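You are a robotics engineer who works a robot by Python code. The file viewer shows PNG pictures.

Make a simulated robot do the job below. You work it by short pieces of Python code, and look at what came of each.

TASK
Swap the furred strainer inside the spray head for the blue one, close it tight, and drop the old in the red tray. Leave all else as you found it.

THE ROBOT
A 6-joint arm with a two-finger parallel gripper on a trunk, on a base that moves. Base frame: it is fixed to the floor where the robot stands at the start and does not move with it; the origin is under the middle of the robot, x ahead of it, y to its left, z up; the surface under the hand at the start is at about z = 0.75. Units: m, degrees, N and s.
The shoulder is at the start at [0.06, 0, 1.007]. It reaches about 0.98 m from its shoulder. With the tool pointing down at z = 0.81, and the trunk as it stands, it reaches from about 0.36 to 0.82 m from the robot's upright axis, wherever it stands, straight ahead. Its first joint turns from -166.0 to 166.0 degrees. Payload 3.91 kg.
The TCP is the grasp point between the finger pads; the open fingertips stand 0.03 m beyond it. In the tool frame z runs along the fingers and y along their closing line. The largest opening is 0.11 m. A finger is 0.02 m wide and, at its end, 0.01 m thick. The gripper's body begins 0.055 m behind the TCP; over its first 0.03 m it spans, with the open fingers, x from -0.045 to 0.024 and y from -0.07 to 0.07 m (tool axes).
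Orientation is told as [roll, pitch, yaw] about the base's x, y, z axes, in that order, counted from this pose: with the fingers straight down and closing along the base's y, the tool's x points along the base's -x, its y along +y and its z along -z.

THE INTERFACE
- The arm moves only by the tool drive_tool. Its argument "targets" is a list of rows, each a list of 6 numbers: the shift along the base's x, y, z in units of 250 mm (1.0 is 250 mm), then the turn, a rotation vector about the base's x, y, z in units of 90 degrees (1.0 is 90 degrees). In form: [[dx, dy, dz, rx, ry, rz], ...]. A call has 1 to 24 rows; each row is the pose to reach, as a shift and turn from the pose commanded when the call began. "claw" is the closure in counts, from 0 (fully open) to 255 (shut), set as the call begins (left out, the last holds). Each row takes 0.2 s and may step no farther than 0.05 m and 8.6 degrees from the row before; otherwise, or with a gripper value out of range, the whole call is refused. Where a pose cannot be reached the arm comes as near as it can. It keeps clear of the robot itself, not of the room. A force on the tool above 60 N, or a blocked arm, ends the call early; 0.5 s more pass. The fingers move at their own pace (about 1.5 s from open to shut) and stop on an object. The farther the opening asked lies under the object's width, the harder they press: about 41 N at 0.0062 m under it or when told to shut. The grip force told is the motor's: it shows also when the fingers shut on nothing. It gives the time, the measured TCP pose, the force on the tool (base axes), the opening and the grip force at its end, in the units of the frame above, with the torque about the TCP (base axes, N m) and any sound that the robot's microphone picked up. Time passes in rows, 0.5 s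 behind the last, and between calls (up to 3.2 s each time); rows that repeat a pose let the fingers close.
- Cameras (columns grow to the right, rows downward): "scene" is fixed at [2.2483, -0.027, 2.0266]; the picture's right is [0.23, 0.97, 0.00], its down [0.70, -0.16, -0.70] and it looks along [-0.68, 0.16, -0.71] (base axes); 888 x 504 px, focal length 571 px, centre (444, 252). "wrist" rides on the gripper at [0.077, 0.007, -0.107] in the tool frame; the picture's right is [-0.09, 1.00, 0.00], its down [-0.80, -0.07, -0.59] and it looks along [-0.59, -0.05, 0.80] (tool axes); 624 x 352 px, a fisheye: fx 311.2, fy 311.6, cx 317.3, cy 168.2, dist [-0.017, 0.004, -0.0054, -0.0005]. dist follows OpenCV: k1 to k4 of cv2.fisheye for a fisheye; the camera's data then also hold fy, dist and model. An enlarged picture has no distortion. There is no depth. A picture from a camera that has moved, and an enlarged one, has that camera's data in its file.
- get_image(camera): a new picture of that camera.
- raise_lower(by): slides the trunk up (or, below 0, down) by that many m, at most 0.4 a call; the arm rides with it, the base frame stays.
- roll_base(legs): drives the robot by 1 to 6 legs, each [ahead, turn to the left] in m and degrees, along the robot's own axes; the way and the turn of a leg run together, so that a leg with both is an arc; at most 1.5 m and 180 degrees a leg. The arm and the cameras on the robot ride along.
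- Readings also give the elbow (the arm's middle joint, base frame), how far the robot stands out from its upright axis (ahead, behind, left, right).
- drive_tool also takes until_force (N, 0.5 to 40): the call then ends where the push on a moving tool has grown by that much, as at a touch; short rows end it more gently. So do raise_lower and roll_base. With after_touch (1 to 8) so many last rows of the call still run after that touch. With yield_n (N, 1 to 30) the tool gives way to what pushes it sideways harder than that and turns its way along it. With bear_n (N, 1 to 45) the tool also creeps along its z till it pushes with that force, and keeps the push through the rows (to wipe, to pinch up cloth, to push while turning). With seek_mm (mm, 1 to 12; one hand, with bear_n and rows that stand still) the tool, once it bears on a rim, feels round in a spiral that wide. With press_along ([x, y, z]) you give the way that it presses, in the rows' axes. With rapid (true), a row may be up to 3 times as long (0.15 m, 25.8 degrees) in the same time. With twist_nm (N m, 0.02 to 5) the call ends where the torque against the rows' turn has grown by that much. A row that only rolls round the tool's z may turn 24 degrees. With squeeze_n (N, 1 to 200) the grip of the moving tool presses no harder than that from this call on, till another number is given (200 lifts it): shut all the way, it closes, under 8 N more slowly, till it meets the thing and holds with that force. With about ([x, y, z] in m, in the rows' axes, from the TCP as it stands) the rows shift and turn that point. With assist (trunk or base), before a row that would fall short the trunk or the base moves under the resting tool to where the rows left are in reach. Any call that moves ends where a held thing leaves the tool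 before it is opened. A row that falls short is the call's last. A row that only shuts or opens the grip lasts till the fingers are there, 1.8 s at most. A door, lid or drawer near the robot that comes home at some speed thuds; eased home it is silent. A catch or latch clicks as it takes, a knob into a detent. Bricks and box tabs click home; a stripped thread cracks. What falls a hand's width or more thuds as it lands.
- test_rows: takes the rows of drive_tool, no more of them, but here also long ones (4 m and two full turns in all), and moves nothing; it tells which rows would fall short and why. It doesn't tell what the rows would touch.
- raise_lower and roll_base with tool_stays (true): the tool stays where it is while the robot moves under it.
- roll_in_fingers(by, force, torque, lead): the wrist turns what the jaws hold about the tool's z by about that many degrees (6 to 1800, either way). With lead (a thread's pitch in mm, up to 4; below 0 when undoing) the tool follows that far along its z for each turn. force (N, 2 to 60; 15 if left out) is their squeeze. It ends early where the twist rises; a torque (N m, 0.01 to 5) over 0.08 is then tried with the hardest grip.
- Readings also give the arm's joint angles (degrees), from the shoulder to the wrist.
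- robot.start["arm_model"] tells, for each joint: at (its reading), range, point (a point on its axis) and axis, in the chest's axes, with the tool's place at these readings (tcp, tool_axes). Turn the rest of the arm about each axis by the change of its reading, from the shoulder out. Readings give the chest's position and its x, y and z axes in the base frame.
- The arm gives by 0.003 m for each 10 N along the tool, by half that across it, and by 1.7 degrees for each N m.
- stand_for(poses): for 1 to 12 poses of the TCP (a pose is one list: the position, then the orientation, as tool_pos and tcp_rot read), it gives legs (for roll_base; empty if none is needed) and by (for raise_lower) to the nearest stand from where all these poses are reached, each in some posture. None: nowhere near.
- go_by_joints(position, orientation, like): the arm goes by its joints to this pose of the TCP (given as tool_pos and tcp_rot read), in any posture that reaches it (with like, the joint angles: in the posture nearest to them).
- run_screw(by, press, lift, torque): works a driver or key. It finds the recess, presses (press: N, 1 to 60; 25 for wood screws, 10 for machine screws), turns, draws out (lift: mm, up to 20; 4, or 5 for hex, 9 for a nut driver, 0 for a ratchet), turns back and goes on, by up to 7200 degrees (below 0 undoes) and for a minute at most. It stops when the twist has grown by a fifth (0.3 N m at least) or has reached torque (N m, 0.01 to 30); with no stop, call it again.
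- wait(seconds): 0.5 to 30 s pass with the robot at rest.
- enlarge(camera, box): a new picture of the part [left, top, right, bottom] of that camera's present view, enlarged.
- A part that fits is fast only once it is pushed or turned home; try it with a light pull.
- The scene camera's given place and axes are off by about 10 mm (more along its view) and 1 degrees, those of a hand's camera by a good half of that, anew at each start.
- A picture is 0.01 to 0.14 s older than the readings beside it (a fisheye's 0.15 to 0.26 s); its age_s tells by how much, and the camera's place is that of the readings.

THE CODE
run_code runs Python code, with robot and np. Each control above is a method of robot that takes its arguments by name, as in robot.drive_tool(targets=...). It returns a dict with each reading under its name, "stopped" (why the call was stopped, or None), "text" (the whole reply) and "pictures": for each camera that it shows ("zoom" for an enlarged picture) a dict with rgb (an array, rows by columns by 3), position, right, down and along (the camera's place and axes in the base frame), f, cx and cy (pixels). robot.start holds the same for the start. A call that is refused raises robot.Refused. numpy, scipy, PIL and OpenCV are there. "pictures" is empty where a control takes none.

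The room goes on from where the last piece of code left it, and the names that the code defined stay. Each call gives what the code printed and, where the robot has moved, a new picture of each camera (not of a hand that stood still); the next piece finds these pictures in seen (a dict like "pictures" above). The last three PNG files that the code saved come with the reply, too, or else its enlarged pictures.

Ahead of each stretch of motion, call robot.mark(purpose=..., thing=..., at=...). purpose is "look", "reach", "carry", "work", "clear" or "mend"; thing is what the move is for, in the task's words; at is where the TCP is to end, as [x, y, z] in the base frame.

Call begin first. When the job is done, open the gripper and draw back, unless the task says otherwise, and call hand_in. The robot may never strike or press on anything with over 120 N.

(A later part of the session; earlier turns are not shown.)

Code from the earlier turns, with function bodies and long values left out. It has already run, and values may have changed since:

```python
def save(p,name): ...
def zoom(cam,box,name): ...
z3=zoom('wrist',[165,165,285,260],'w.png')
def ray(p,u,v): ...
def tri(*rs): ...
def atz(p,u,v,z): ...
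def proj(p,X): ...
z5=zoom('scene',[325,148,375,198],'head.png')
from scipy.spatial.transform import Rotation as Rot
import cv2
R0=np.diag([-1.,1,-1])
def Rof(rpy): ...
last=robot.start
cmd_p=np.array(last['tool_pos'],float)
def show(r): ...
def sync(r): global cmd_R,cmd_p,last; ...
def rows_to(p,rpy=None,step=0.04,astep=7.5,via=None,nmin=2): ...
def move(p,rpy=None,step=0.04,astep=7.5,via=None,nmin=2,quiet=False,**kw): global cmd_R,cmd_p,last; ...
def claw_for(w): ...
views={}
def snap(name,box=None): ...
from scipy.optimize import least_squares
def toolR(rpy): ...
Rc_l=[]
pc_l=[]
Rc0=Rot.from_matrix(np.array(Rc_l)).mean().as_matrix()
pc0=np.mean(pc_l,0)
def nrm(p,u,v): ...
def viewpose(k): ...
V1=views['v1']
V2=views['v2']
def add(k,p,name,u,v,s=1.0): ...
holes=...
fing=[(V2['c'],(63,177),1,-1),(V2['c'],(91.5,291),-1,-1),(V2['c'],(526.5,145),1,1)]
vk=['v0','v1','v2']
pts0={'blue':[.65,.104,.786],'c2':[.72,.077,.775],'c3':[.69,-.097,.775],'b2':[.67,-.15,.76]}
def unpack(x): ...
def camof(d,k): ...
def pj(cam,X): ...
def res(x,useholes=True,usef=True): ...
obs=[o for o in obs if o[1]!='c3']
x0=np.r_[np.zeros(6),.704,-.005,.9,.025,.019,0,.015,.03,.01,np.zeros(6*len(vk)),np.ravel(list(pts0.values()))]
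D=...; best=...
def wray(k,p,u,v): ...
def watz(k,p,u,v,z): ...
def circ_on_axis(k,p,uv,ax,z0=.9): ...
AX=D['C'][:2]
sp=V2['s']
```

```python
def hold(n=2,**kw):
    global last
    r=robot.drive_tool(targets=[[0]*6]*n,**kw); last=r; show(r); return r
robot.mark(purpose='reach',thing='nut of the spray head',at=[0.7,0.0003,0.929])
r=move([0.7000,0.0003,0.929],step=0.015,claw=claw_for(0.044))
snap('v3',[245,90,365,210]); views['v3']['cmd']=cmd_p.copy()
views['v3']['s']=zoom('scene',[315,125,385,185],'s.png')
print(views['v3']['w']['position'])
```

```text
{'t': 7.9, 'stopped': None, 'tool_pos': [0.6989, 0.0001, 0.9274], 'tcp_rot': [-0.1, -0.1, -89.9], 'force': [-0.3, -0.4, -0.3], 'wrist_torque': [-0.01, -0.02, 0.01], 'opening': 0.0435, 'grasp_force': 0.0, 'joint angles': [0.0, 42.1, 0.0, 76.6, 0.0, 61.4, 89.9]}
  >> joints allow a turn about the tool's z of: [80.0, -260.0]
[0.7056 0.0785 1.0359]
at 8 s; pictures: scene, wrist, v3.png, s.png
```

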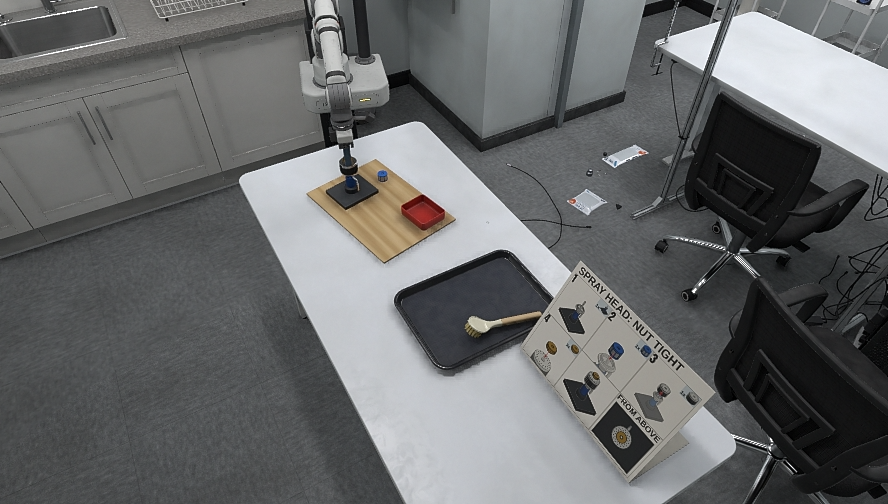

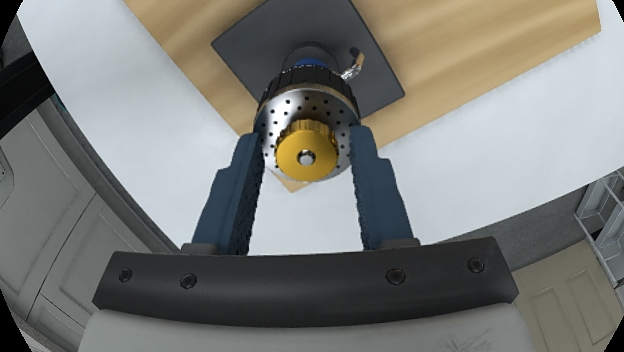

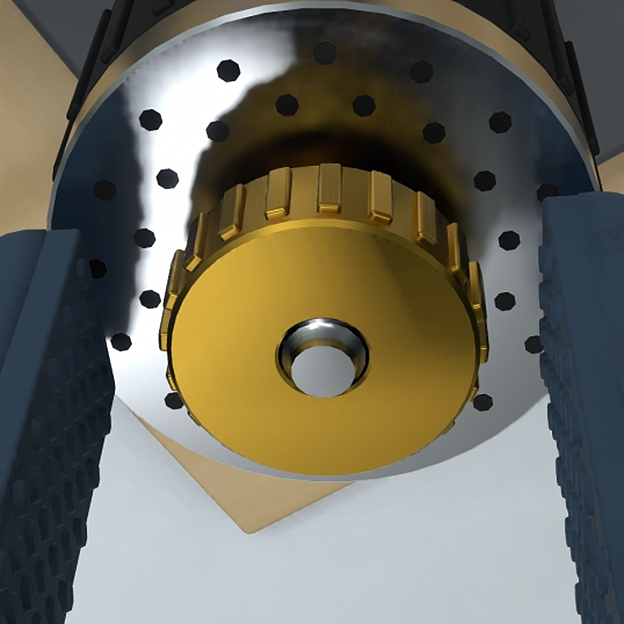

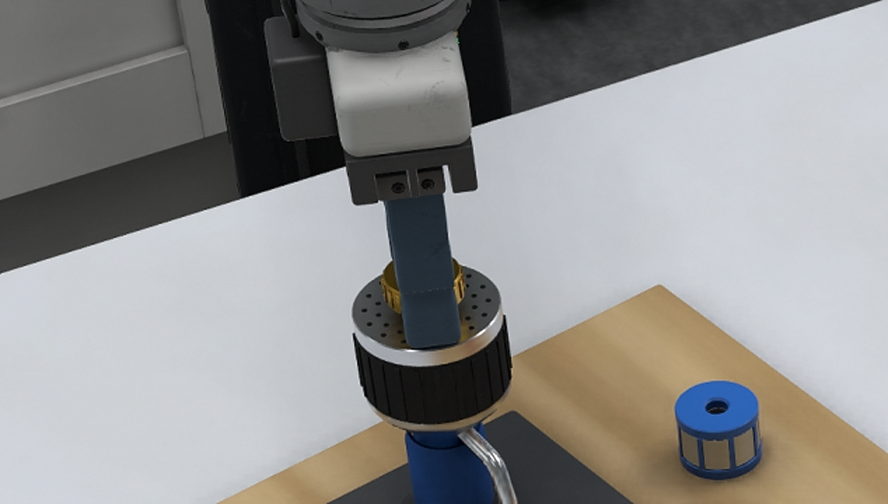

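```python
PC=pc0+D['dp']; RC=Rc0@Rot.from_rotvec(D['dr']).as_matrix()
def tatz(p,u,v,z):
    d=RC@np.r_[nrm(p,u,v),1];return PC+d*(z-PC[2])/d[2]
def tcirc(p,uv,r=None,z=None):
    if r is not None:
        s=least_squares(lambda x:[np.linalg.norm(tatz(p,u,v,x[2])[:2]-x[:2])-r for u,v in uv],[0,0,.03],x_scale=.001)
    else:
        s=least_squares(lambda x:[np.linalg.norm(tatz(p,u,v,z)[:2]-x[:2])-x[2] for u,v in uv],[0,0,.02],x_scale=.001)
    return s.x*1000,np.round(np.abs(s.fun).max()*1000,2)
def tproj(p,X):
    q=(np.array(X)-PC)@RC; return q[...,:2]/q[...,2:]*p['f']+[p['cx'],p['cy']]
p=views['v3']['z']
print('outer',tcirc(p,[(121,342),(104.5,189.5),(151,119.5),(229,71),(325,53),(421.5,72),(500,122),(483,402)],r=D['r'][0]))
print('inner',tcirc(p,[(149,299),(144.5,238),(167.5,178.5),(217.5,131),(287,104.5),(364,105),(434,132.5),(485,180.5),(509,240),(505,301)],r=D['r'][1]))
print('nut',tcirc(p,[(325,226),(172,352),(476,355),(325,475)],r=.0144))
print('stud',tatz(p,322,371,.0155))
print([tatz(p,u,v,.03)*1000 for u,v in [(80,229),(115,395),(543,199)]])
```

```text
outer (array([-0.7498,  0.4626, 36.047 ]), np.float64(0.06))
inner (array([-0.5498,  0.4869, 35.7147]), np.float64(0.05))
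nut (array([-1.0075,  0.4629, 20.6811]), np.float64(0.03))
stud [0.0011 0.0006 0.0155]
[array([  9.4741, -22.3806,  30.    ]), array([-10.4314, -22.5156,  30.    ]), array([ 9.2334, 22.202 , 30.    ])]
at 8 s; pictures: none, as the robot has not moved
```

```python
p2=zoom('wrist',[245,90,365,210],'a.png')
g=lambda p:cv2.cvtColor(p['rgb'],cv2.COLOR_RGB2GRAY).astype(np.float32)
def match(pa,pb,u,v,h=30,s=40):
    A=g(pa);B=g(pb);T=A[v-h:v+h,u-h:u+h];y0=max(0,v-h-s);x0=max(0,u-h-s)
    M=cv2.matchTemplate(B[y0:v+h+s,x0:u+h+s],T,cv2.TM_CCOEFF_NORMED);_,m,_,l=cv2.minMaxLoc(M)
    return (l[0]+x0+h-u,l[1]+y0+h-v,round(m,2))
print(match(p,p2,322,365),p2['position'],p2['age_s'])
```

```text
(0, 0, 1.0) [0.7056 0.0785 1.0359] 0.185
at 8 s; pictures: a.png
```

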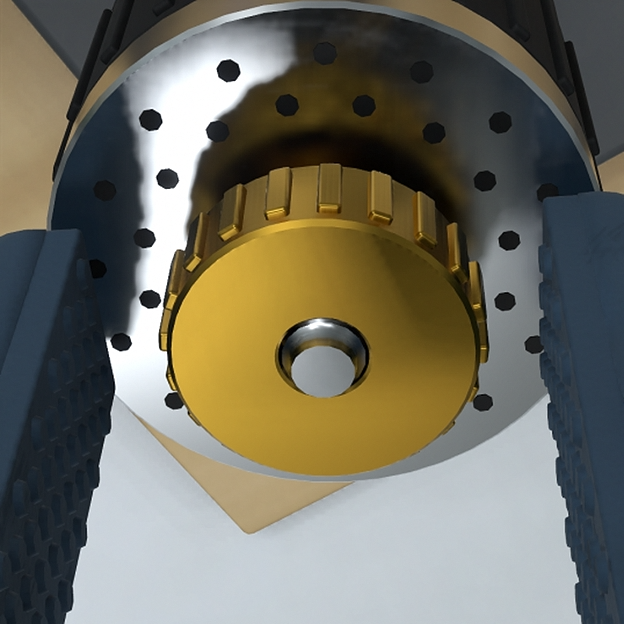

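```python
r=hold(1,claw=255,squeeze_n=30)
snap('v4',[245,90,365,210]); views['v4']['cmd']=cmd_p.copy()
p4=views['v4']['z'];print(match(p,p4,322,365),match(p,p4,325,75),p4['position'])
```

```text
{'t': 9.5, 'stopped': None, 'tool_pos': [0.6994, -0.0003, 0.929], 'tcp_rot': [-0.1, -0.1, -89.9], 'force': [2.7, -0.3, 1.2], 'wrist_torque': [-0.02, 0.02, -0.01], 'opening': 0.0292, 'grasp_force': 24.6, 'joint angles': [0.0, 42.2, 0.0, 76.4, 0.0, 61.5, 89.8]}
  >> mean force: [1.25, -0.45, 0.4] | joints allow a turn about the tool's z of: [80.0, -260.0]
(-7, 5, 0.98) (-7, 2, 0.93) [0.7075 0.0775 1.0365]
at 10 s; pictures: scene, wrist, v4.png
```

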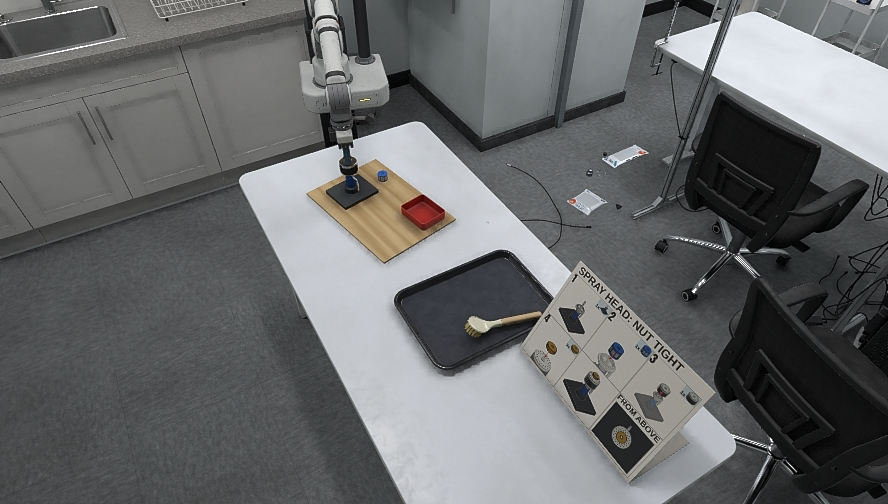

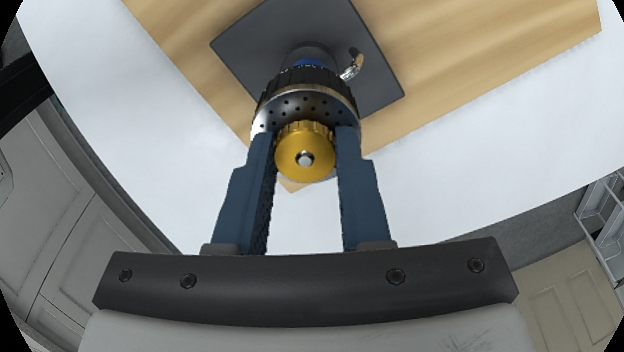

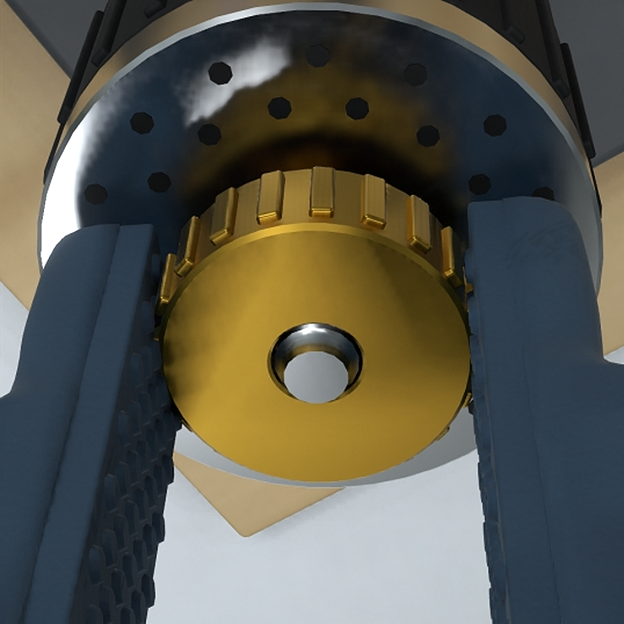

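```python
robot.mark(purpose='work',thing='nut of the spray head',at=[0.7005,0.0,0.929])
r=move([0.7005,0.0,0.9291],[0,0,-65],astep=7,claw=255,squeeze_n=40,twist_nm=1.0)
snap('v5',[245,90,365,210]); views['v5']['cmd']=cmd_p.copy()
```

```text
{'t': 10.8, 'stopped': None, 'tool_pos': [0.6995, -0.0002, 0.9291], 'tcp_rot': [-0.1, 0.0, -65.3], 'force': [3.4, -0.5, 0.4], 'wrist_torque': [-0.04, 0.03, -0.03], 'opening': 0.0292, 'grasp_force': 40.0, 'joint angles': [0.0, 42.2, 0.0, 76.4, -0.1, 61.4, 65.3]}
  >> joints allow a turn about the tool's z of: [100.0, -230.0]
at 11 s; pictures: scene, wrist, v5.png
```

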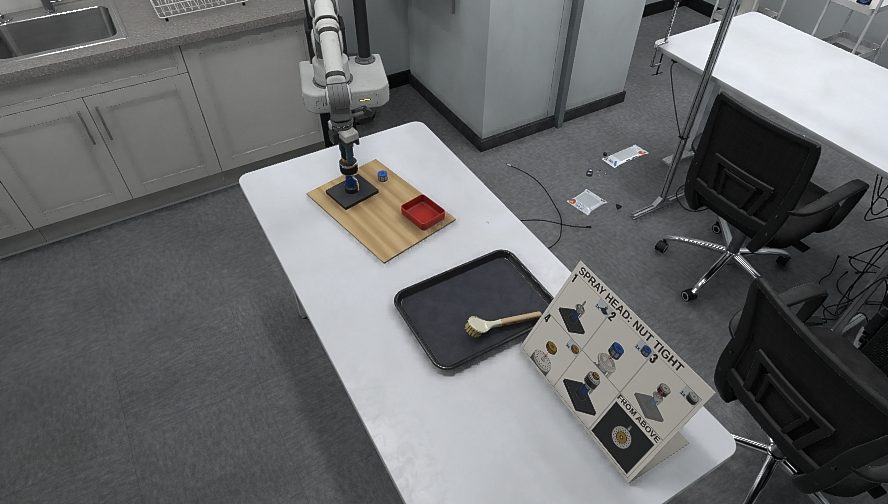

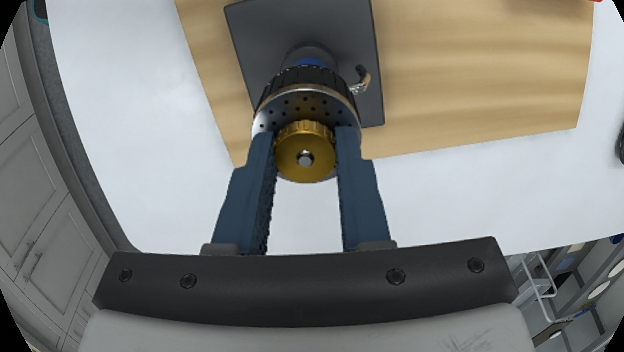

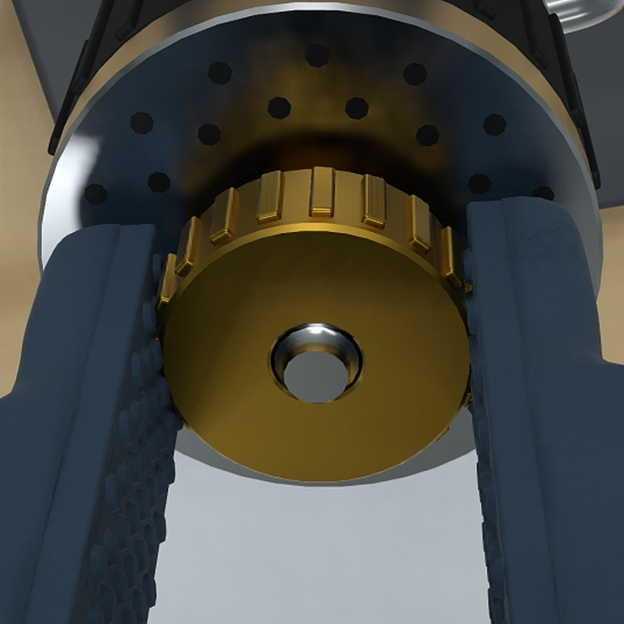

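```python
robot.mark(purpose='work',thing='nut of the spray head',at=[0.7005,0.0,0.932])
r=robot.roll_in_fingers(by=-720,force=15,lead=-1.5); last=r; print(r['text'])
snap('v6',[245,90,365,210])
views['v6']['s']=zoom('scene',[315,125,385,185],'s.png')
```

```text
t: 41.9
tool_pos: [0.7012, 0.0001, 0.9347]
tcp_rot: [-0.2, 0.0, 115.3]
force: [0.1, -0.4, -0.3]
mean force: [-0.97, -0.08, -1.91]
wrist_torque: [0.02, 0.02, 0.02]
opening: 0.0452
grasp_force: 0.1
joint angles: [0.0, 41.8, 0.0, 76.2, 0.1, 61.8, -115.4]
elbow: [0.3552, 0.001, 1.2797]
trunk travel left (down, up): [-0.432, 0.178]
robot x, y, heading: [0.0003, -0.0023, -0.1]
stands out: [0.761, 0.26, 0.263, 0.263]
chest position: [-0.0002, 0.0006, 1.0061]
chest axes: [[1.0, 0.0, -0.0003], [0.0, 1.0, 0.0], [0.0003, 0.0, 1.0]]
fingers rolled: -720.0
strokes: 5
at 42 s; pictures: scene, wrist, v6.png, s.png
```

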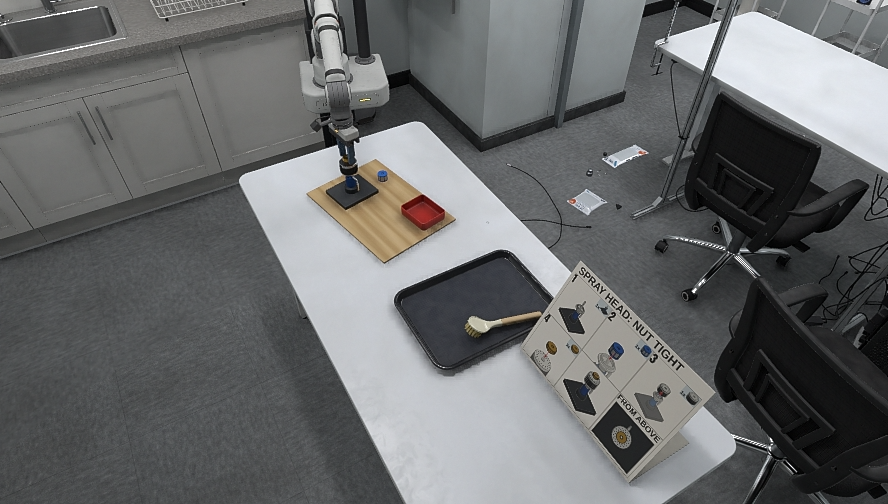

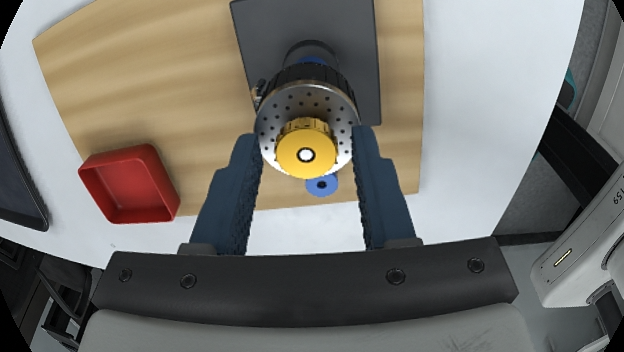

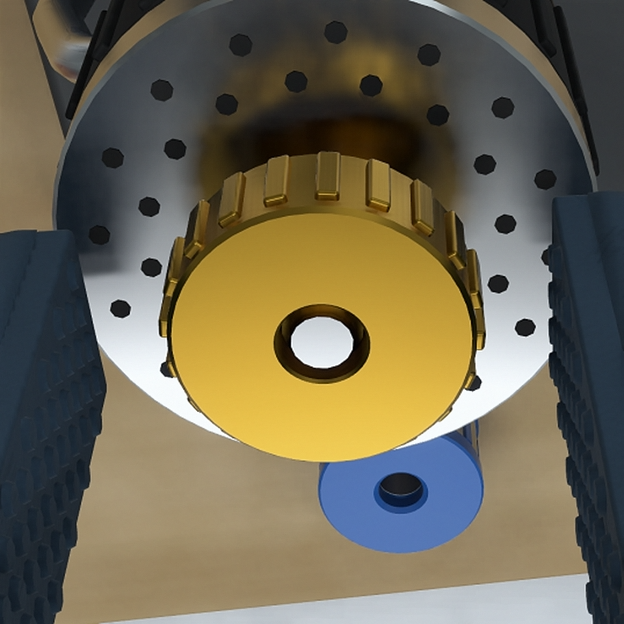

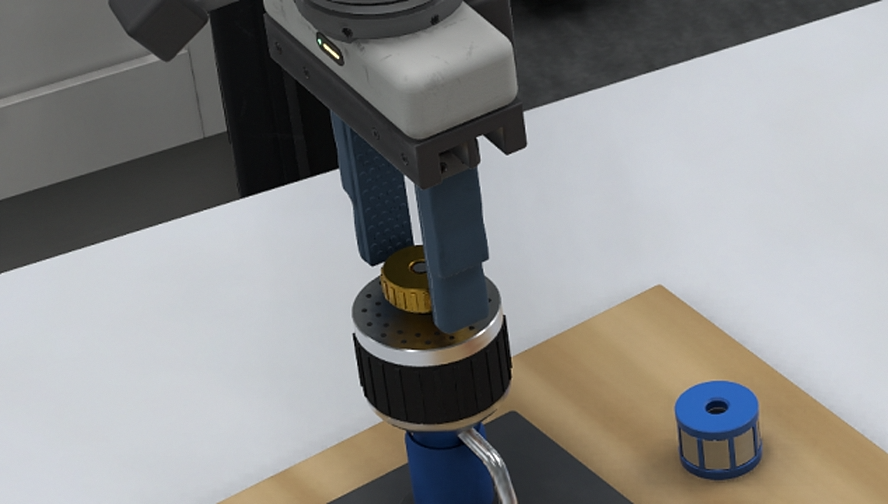

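```python
p=views['v6']['z']
o6=[(120.5,308.5),(99,235),(112,158),(162,90),(240.5,45),(335.5,32),(429,55),(502,107.5),(545,179),(525,327)]
i6=[(151,267),(149,206.5),(175,149),(227,104),(295.5,82),(371,85),(437.5,115),(485,164),(505,224),(498,284)]
print('outer',tcirc(p,o6,r=D['r'][0]))
print('inner',tcirc(p,i6,r=D['r'][1]))
print('nut',tcirc(p,[(323,213),(172,338),(472,340),(322,461)],r=.0144))
print('v4 nut',tcirc(p4,[(317,231),(164,356),(469,358),(317,481)],r=.0144))
print('v4 outer',tcirc(p4,[(95,194),(141.5,123),(220,73),(317,55.5),(414,74),(494,125)],r=D['r'][0]))
print(p['position'])
```

```text
outer (array([-0.6062,  0.3084, 40.7017]), np.float64(0.07))
inner (array([-0.5157,  0.3291, 40.5009]), np.float64(0.04))
nut (array([-0.949 ,  0.2268, 22.9089]), np.float64(0.0))
v4 nut (array([-0.9741, -0.2242, 19.7878]), np.float64(0.0))
v4 outer (array([-0.2256, -0.1772, 34.4567]), np.float64(0.02))
[ 0.7269 -0.0717  1.0416]
at 42 s; pictures: none, as the robot has not moved
```

```python
cmd_p=np.array([0.7005,0.0,0.9350]); yaw=115.0; cmd_R=Rof([0,0,yaw])
def spin(to,d=(0,0,0),pre=0,post=0,rate=23.5,quiet=False,**kw):
    global yaw,cmd_p,cmd_R,last
    A=to-yaw; n=int(np.ceil(abs(A)/rate+1))
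    w=np.ones(n); w[0]=w[-1]=0.5; s=np.cumsum(w)/w.sum()
    rows=[[0.]*6]*pre+[[float(x) for x in np.r_[np.array(d)*t/0.25,0,0,A*t/90]] for t in s]
    rows+= [rows[-1]]*post
    r=robot.drive_tool(targets=rows,**kw); last=r
    if r['stopped']:
        y=r['tcp_rot'][2]; t=np.clip((y-yaw)/A,0,1); cmd_p=cmd_p+np.array(d)*t; yaw=y
    else:
        cmd_p=cmd_p+np.array(d); yaw=to
    cmd_R=Rof([0,0,yaw])
    if not quiet: brief(r)
    return r
def brief(r):
    ex=[l for l in r['text'].split('\n') if l.split(':')[0] not in ('t','tool_pos','tcp_rot','force','wrist_torque','opening','grasp_force','joint angles','elbow','trunk travel left (down, up)','robot x, y, heading','stands out','chest position','chest axes',"joints allow a turn about the tool's z of")]
    print(r['t'],r['stopped'],r['tool_pos'],r['tcp_rot'],'F',r['force'],'T',r['wrist_torque'],r['opening'],r['grasp_force'],' | '.join(ex))
robot.mark(purpose='work',thing='nut of the spray head',at=[0.7008,0.0,0.934])
spin(-160,d=(0.0003,0,-0.0042))
r=robot.drive_tool(targets=[[0]*6],claw=255,squeeze_n=15); last=r; brief(r)
spin(160,d=(0,0,0.00111+0.0009),post=1)
snap('v7',[245,90,365,210])
```

```text
44.9 None [0.7005, 0.001, 0.929] [-0.4, -0.1, -160.0] F [0.4, 0.2, 0.5] T [0.0, 0.02, -0.03] 0.0452 0.1 
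46.9 None [0.7001, 0.0004, 0.9288] [-0.4, 0.0, -159.6] F [1.3, -0.9, 0.4] T [0.02, 0.02, 0.0] 0.0293 12.6 mean force: [0.92, -0.71, 0.17]
50.3 None [0.7013, 0.0, 0.9314] [0.0, 0.0, 160.3] F [1.7, -3.3, -1.9] T [-0.04, -0.03, -0.02] 0.0293 11.6
at 50 s; pictures: scene, wrist, v7.png
```

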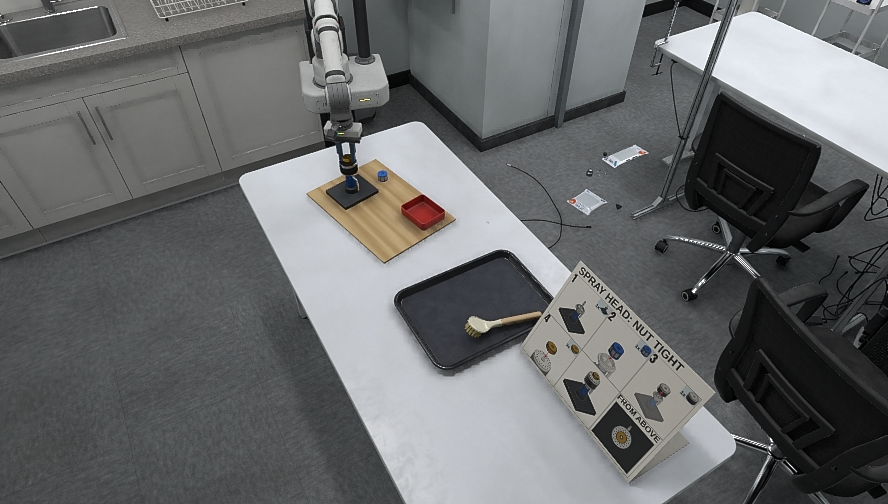

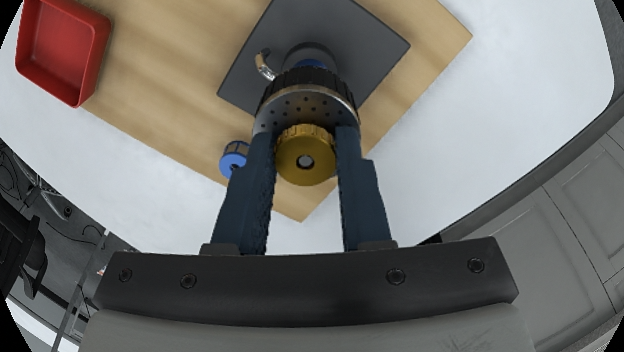

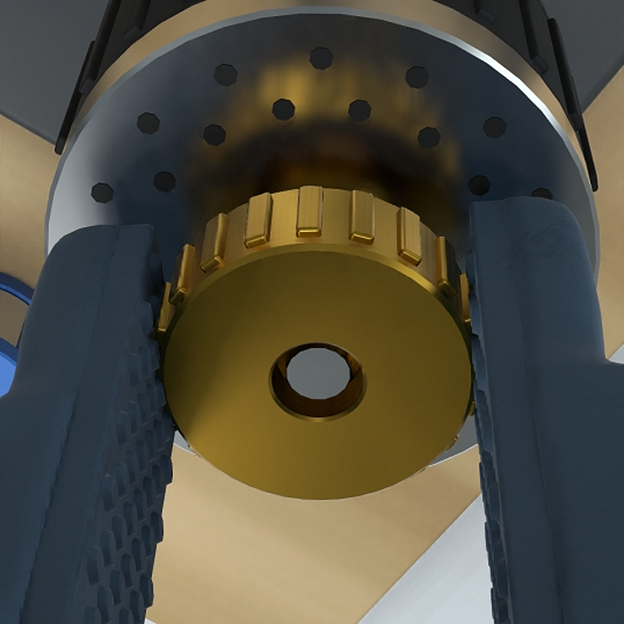

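```python
cmd_p[2]-=0.0016
turned=25+720+320; pull=0.0009; adj=np.array([0.0002,-0.0003,0])
def undo_stroke():
    global turned,pull,adj,last
    spin(-160,d=adj+[0,0,-pull],pre=1,claw=claw_for(0.039),quiet=True); adj=np.zeros(3)
    pull=0.0012
    r=spin(160,d=(0,0,0.00111+pull),pre=1,post=1,claw=255,squeeze_n=15)
    turned+=320
    return r
robot.mark(purpose='work',thing='nut of the spray head',at=[0.701,-0.0003,0.936])
for i in range(3):
    r=undo_stroke()
    if r['stopped'] or r['force'][2]>-1.5: break
print(turned,cmd_p)
snap('v8',[245,90,365,210])
```

```text
59.6 None [0.7006, -0.0012, 0.9322] [-0.4, -0.1, 160.0] F [-1.3, 0.2, -0.6] T [-0.04, 0.02, -0.02] 0.0292 12.0 
1385 [ 0.701  -0.0003  0.9326]
at 60 s; pictures: scene, wrist, v8.png
```

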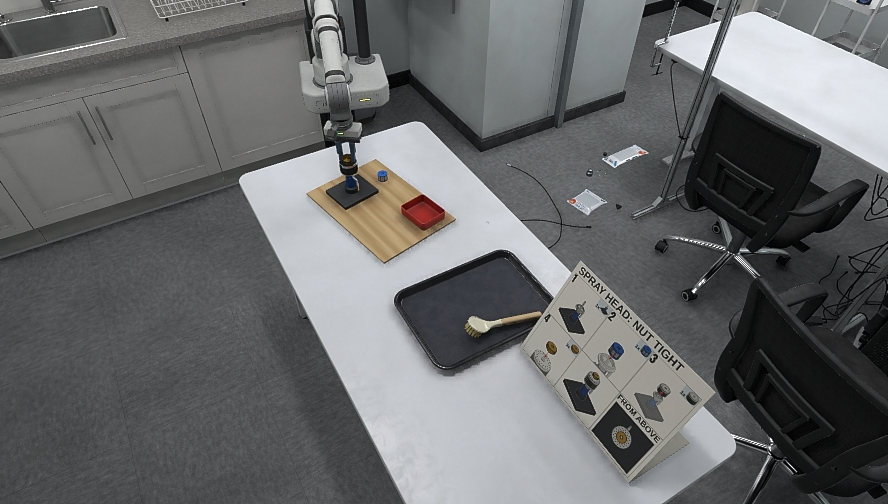

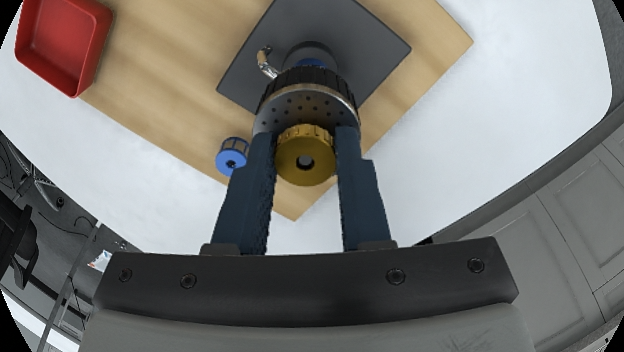

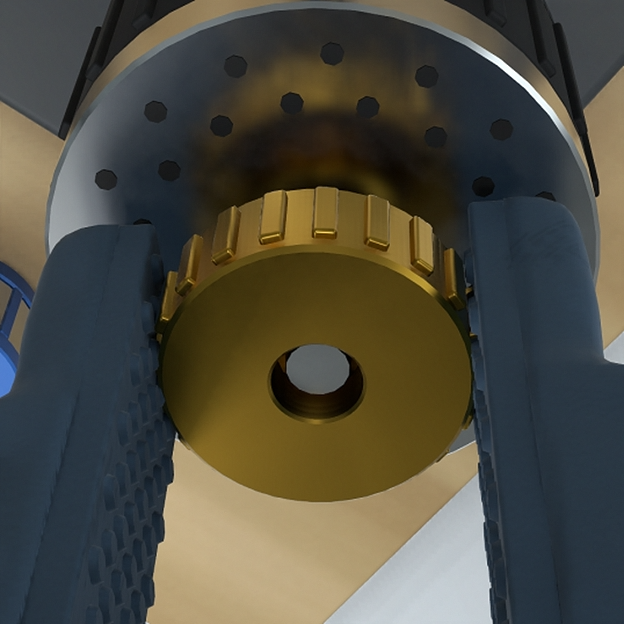

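```python
robot.mark(purpose='work',thing='nut of the spray head',at=[0.701,-0.0003,0.936])
p_before=cmd_p.copy()
r=robot.drive_tool(targets=[[0,0,0.0007*k/0.25,0,0,0] for k in (1,2,3,4)],until_force=5); last=r; brief(r)
if not r['stopped']: cmd_p[2]+=0.0028
snap('v9',[245,90,365,210])
```

```text
60.8 stopped in row 4: the force on the tool changed by as much as was asked; the commanded pose now lies on the row's line, as far along as the tool got [0.7007, -0.0012, 0.9322] [-0.2, -0.2, 160.3] F [-1.7, 1.3, -1.1] T [-0.02, 0.04, 0.04] 0.0292 11.8 stopped in row 4: the force on the tool changed by as much as was asked; the commanded pose now lies on the row's line, as far along as the tool got
at 61 s; pictures: scene, wrist, v9.png
```

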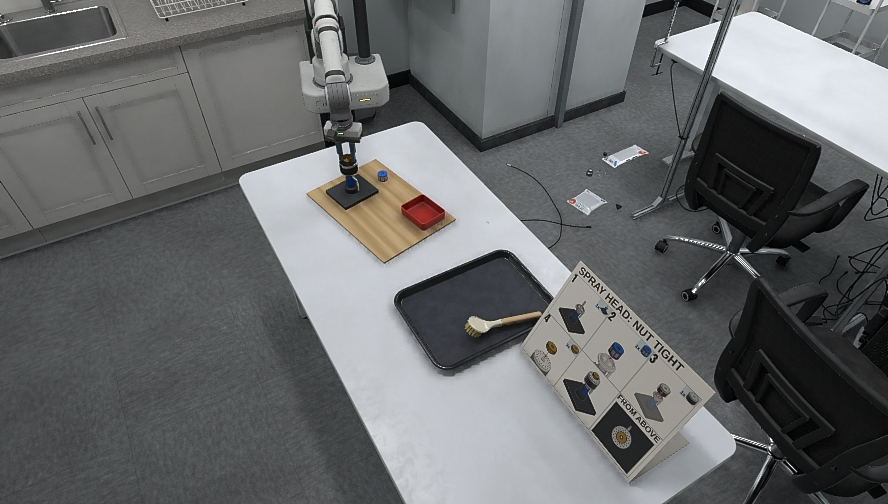

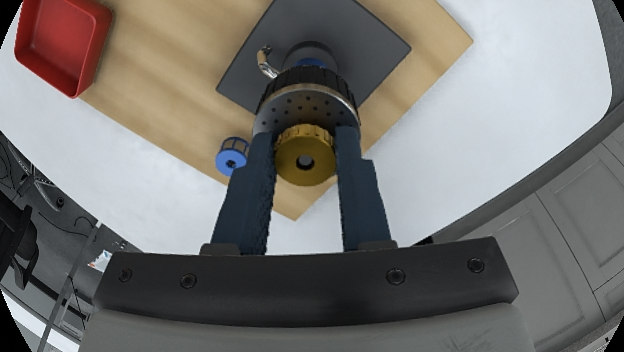

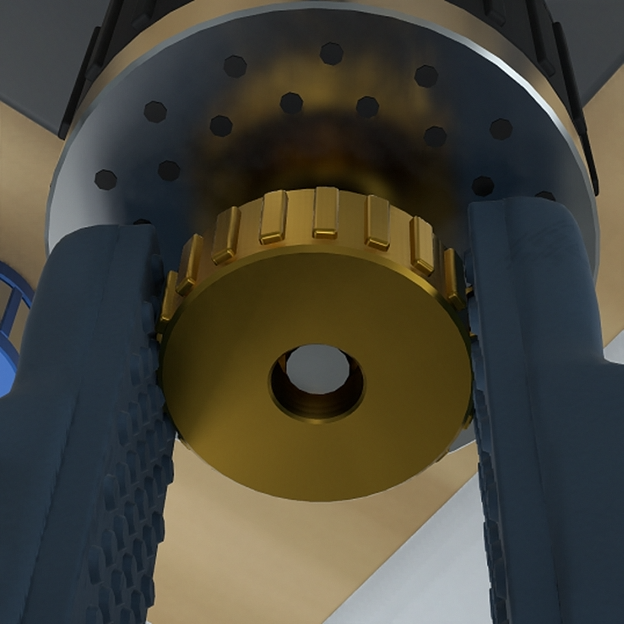

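```python
def undo_stroke():
    global turned,pull,adj,last
    spin(-160,d=adj+[0,0,-pull],pre=1,claw=claw_for(0.039)); adj=np.zeros(3)
    pull=0.0022
    r=spin(160,d=(0,0,0.00111+pull),pre=1,claw=255,squeeze_n=15)
    turned+=320
    return r
pull=0.0012; adj=np.array([-0.0001,0.0001,0])
robot.mark(purpose='work',thing='nut of the spray head',at=[0.701,-0.0003,0.937])
for i in range(3):
    r=undo_stroke()
    if r['stopped'] or r['force'][2]>-1.7: break
print(turned,cmd_p)
snap('v10',[245,90,365,210])
```

```text
64.7 None [0.7001, 0.0006, 0.9322] [-0.6, 0.0, -160.1] F [-0.2, 0.1, -0.1] T [0.01, -0.02, -0.03] 0.0391 0.2 
69.3 None [0.6994, 0.0004, 0.9338] [-0.4, 0.0, 160.5] F [0.8, -0.1, -0.6] T [-0.03, -0.09, -0.04] 0.0287 12.2 
1705 [ 0.7009 -0.0002  0.9347]
at 69 s; pictures: scene, wrist, v10.png
```

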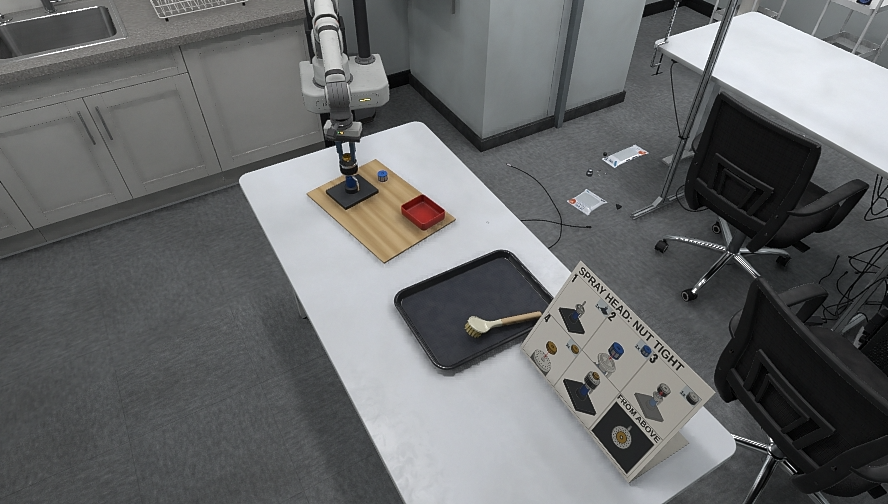

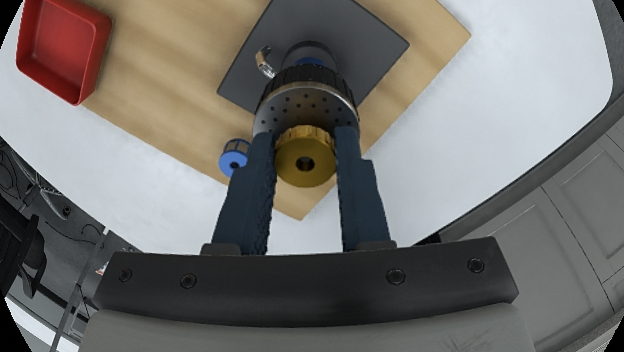

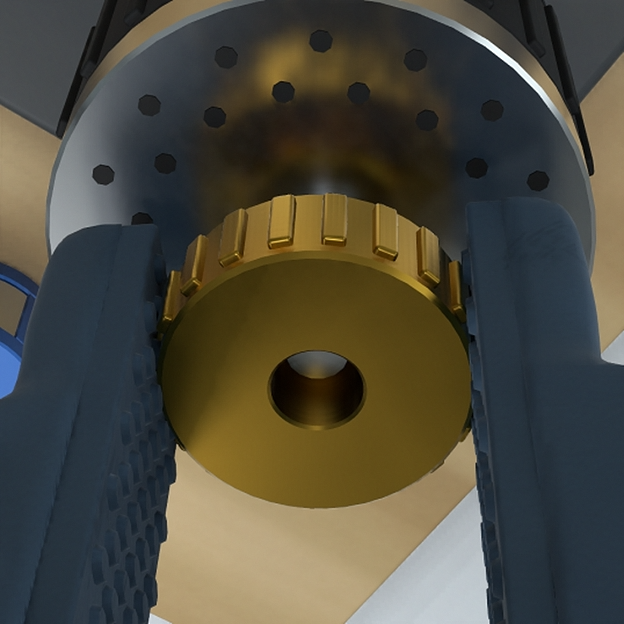

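```python
def fray(k,u,v):
    w=views[k]['w'];K=np.array([[w['f'],0,w['cx']],[0,w['fy'],w['cy']],[0,0,1]])
    xy=cv2.fisheye.undistortPoints(np.array([[[u,v]]],float),K,np.array(w['dist']))[0,0]
    o,Rm=camof(D,k);d=Rm@np.r_[xy,1];return o,d/np.linalg.norm(d)
def fatz(k,u,v,z):
    o,d=fray(k,u,v);return o+d*(z-o[2])/d[2]
print('board',fatz('v9',296,220,.757),fatz('v9',474,41,.757),fatz('v6',419,193,.757),fatz('v6',32,39,.757))
print('b1',tri(fray('v0',235,137),fray('v6',419,193),fray('v9',296,220)))
print('tray rim',[fatz('v6',u,v,.795) for u,v in [(77,161),(152,142),(178,220),(110,225)]])
print('blue',tri(wray('v6',views['v6']['z'],400.5,492),wray('v1',V1['c'],317,349),wray('v0',z3,469.5,248)))
p=views['v10']['z']
print('nut',tcirc(p,[(317,258),(163,385),(471,386),(317,508)],r=.0144))
print('outer',tcirc(p,[(103,174),(149.5,105),(226,57),(320.5,41),(415,60),(492,111),(538.5,181)],r=D['r'][0]))
p=views['v9']['z']
print('nut9',tcirc(p,[(317,252),(163,378),(471,380),(317,501)],r=.0144))
print('outer9',tcirc(p,[(105.5,179.5),(156,112),(235,66),(331,53.5),(426,76),(501,129)],r=D['r'][0]))
```

```text
board [0.5204 0.1031 0.757 ] [ 0.6631 -0.1559  0.757 ] [0.5192 0.1053 0.757 ] [1.0444 0.0545 0.757 ]
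b1 (array([0.5181, 0.1061, 0.7546]), [np.float64(0.0011404111251922871), np.float64(0.0007361076841442641), np.float64(0.0015577516838620772)])
tray rim [array([0.9362, 0.1805, 0.795 ]), array([0.8283, 0.116 , 0.795 ]), array([0.7914, 0.2209, 0.795 ]), array([0.8963, 0.2825, 0.795 ])]
blue (array([0.6463, 0.114 , 0.7828]), [np.float64(0.0009362572252654449), np.float64(0.0015359394152999826), np.float64(0.0011060029980615902)])
nut (array([-2.0536, -0.2138, 16.9094]), np.float64(0.02))
outer (array([-0.8101, -0.2356, 39.1031]), np.float64(0.04))
nut9 (array([-1.8622, -0.2137, 17.6992]), np.float64(0.03))
outer9 (array([-1.2689, -0.0881, 37.3365]), np.float64(0.05))
at 69 s; pictures: none, as the robot has not moved
```

```python
NUT_OFF=cmd_p.copy()
robot.mark(purpose='carry',thing='nut of the spray head',at=[0.572,0.088,0.788])
r=move(cmd_p+[0,0,0.016],step=0.006,until_force=5,quiet=True); brief(r)
if not r['stopped']:
    snap('v11',[245,70,365,190]); views['v11']['s']=zoom('scene',[320,125,380,180],'s.png')
    r=move([0.572,0.088,0.805],[0,0,50],via=[[0.695,0.004,0.962],[0.64,0.04,0.96],[0.585,0.08,0.92],[0.572,0.088,0.86]],quiet=True); brief(r)
    snap('v12',[245,90,365,210]); views['v12']['s']=zoom('scene',[350,135,410,190],'s2.png')
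```

```text
70.6 None [0.7007, 0.0011, 0.9489] [-0.4, -0.1, 160.1] F [0.3, -0.4, -0.7] T [-0.03, -0.01, 0.01] 0.0287 12.1 
75.1 None [0.5717, 0.0881, 0.8035] [-0.1, 0.3, 50.4] F [-0.1, -0.5, -0.7] T [0.02, 0.05, -0.01] 0.0287 12.0
at 75 s; pictures: scene, wrist, s.png, v12.png, s2.png
```

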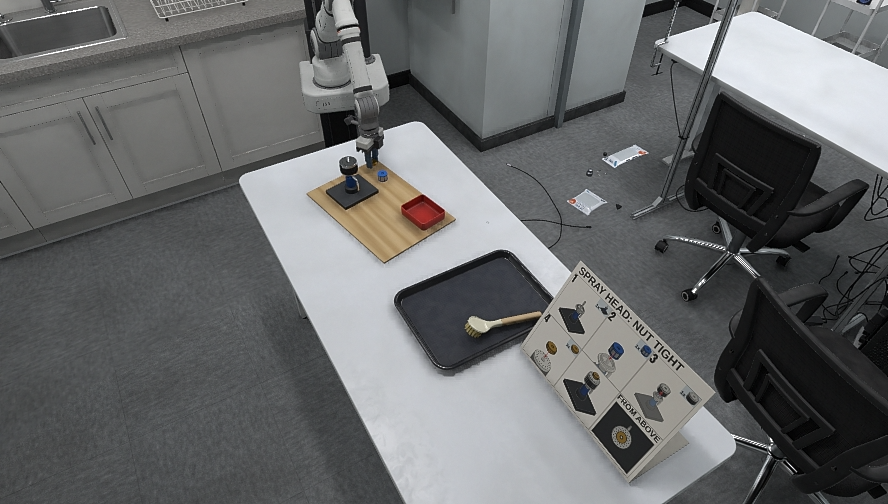

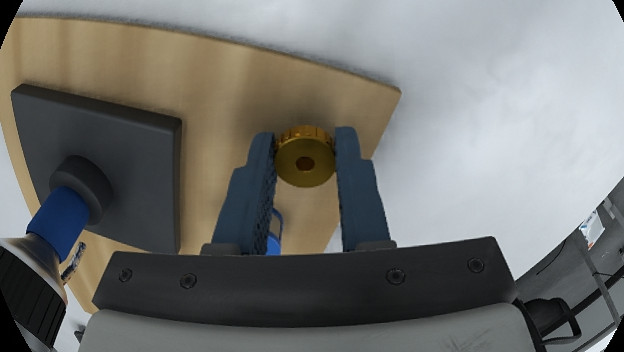

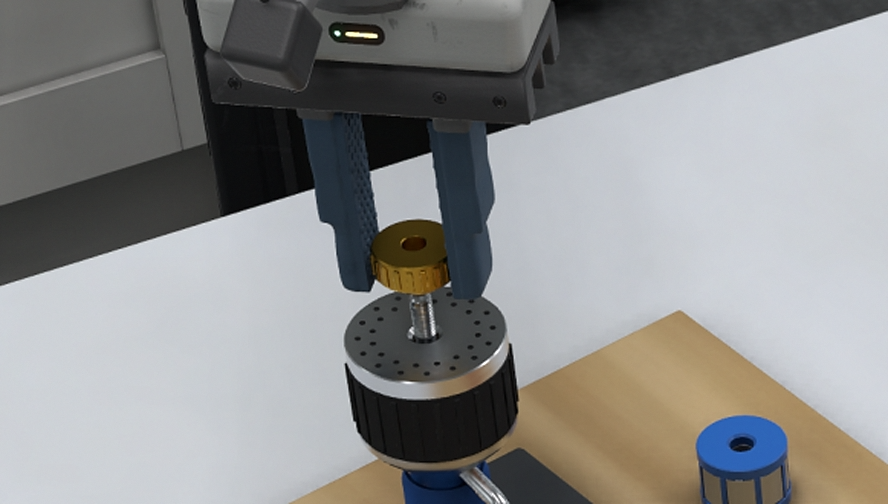

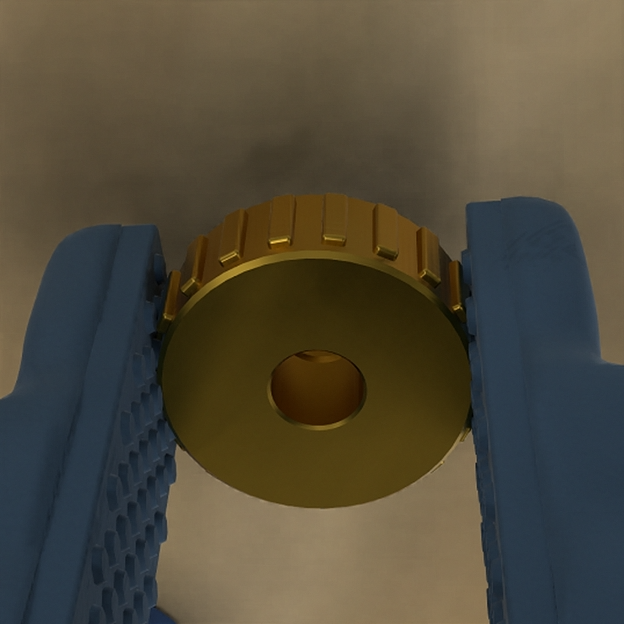

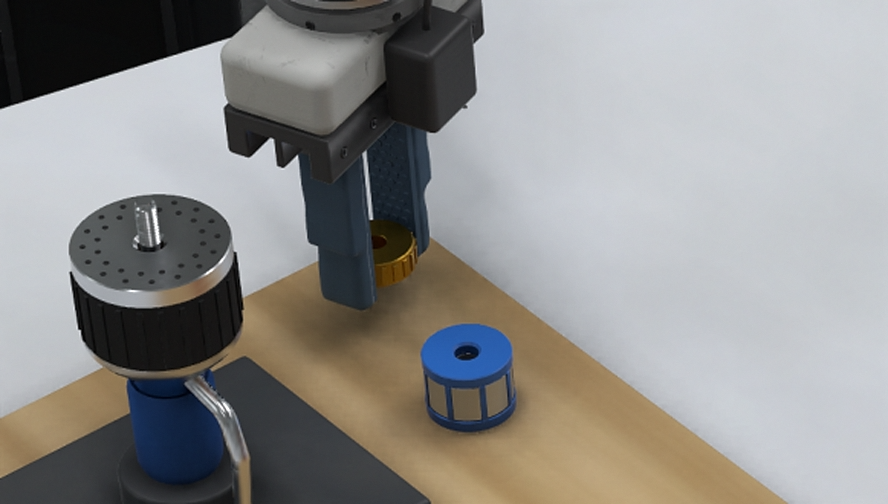

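```python
def down(dz,f=3,step=0.003,**kw):
    global last,cmd_p
    n=int(np.ceil(abs(dz)/step))
    r=robot.drive_tool(targets=[[0,0,-dz*k/n/0.25,0,0,0] for k in range(1,n+1)],until_force=f,**kw); last=r
    if r['stopped']: cmd_p[2]=r['tool_pos'][2]
    else: cmd_p[2]-=dz
    brief(r); return r
r=down(0.027,f=3,step=0.003)
snap('v13',[245,90,365,210]); views['v13']['s']=zoom('scene',[350,135,410,190],'s2.png')
```

```text
76.8 stopped in row 6: the force on the tool changed by as much as was asked; the commanded pose now lies on the row's line, as far along as the tool got [0.5731, 0.0894, 0.7906] [0.0, 0.2, 50.6] F [-0.9, -0.4, 1.3] T [-0.01, -0.02, -0.01] 0.0287 12.5 stopped in row 6: the force on the tool changed by as much as was asked; the commanded pose now lies on the row's line, as far along as the tool got
at 77 s; pictures: scene, wrist, v13.png, s2.png
```

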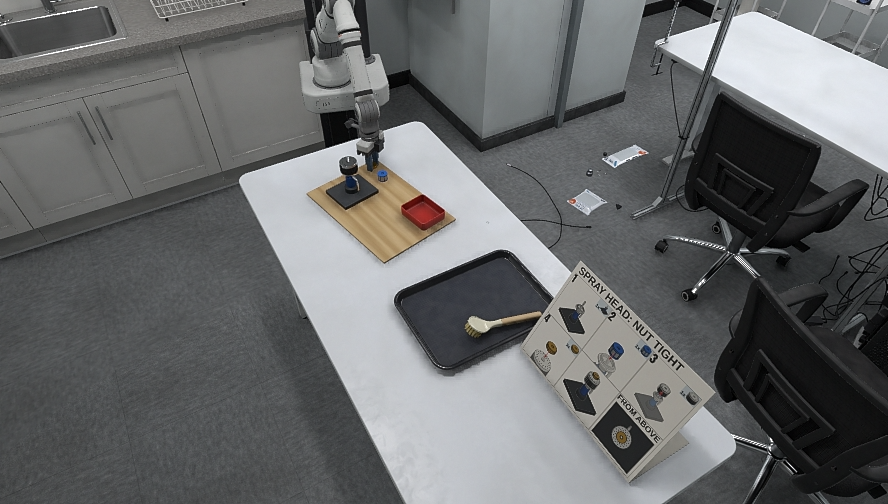

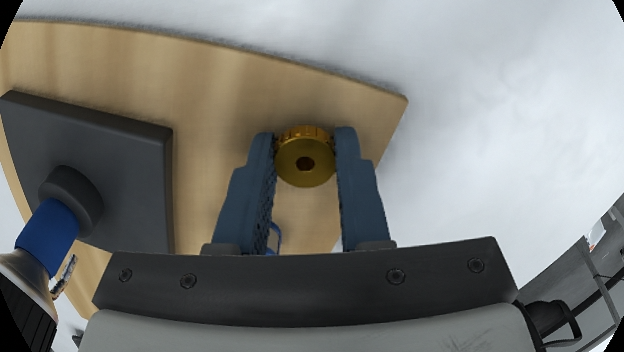

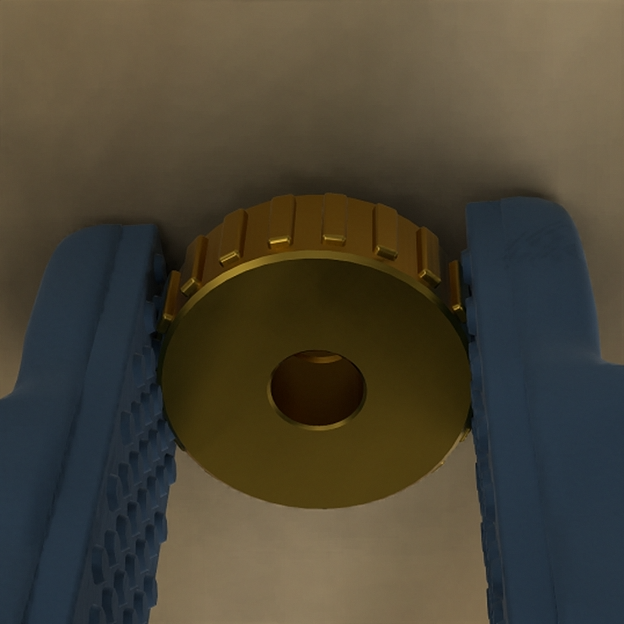

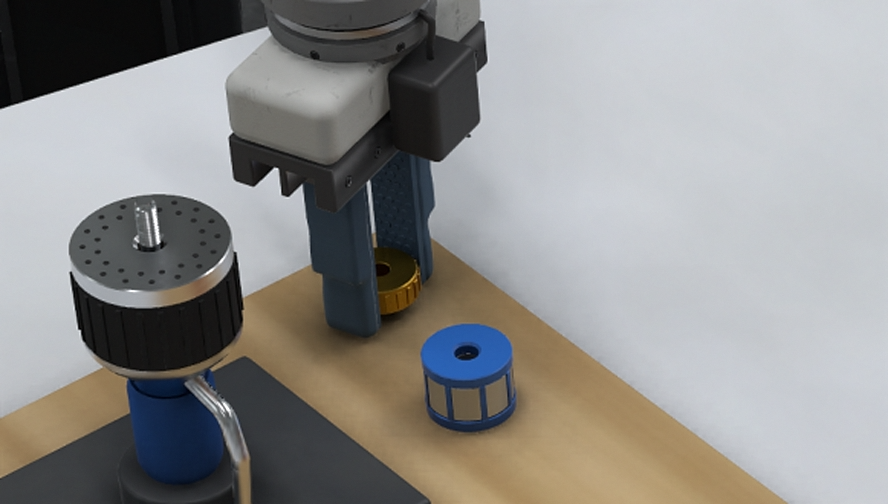

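```python
NUT_REST=cmd_p.copy()
robot.mark(purpose='clear',thing='nut of the spray head',at=[0.572,0.088,0.83])
r=robot.drive_tool(targets=[[0]*6],claw=claw_for(0.042)); last=r; brief(r)
snap('v14',[245,90,365,210])
robot.mark(purpose='reach',thing='cover of the spray head',at=[0.7008,-0.0002,0.898])
r=move([0.7008,-0.0002,0.955],[0,0,-60],via=[[0.572,0.088,0.86],[0.59,0.075,0.93],[0.64,0.04,0.972],[0.69,0.007,0.972]],claw=claw_for(0.078),quiet=True); brief(r)
snap('v15',[235,50,375,190])
```

```text
77.5 None [0.5711, 0.0891, 0.7903] [0.0, 0.2, 50.6] F [0.8, -0.4, 0.0] T [-0.01, 0.0, 0.0] 0.0416 0.0 mean force: [0.21, 0.0, 0.11]
81.8 None [0.7005, 0.0006, 0.9574] [-0.3, 0.2, -59.8] F [-0.3, 0.5, 0.0] T [0.0, -0.02, 0.02] 0.0777 0.0
at 82 s; pictures: scene, wrist, v14.png, v15.png
```

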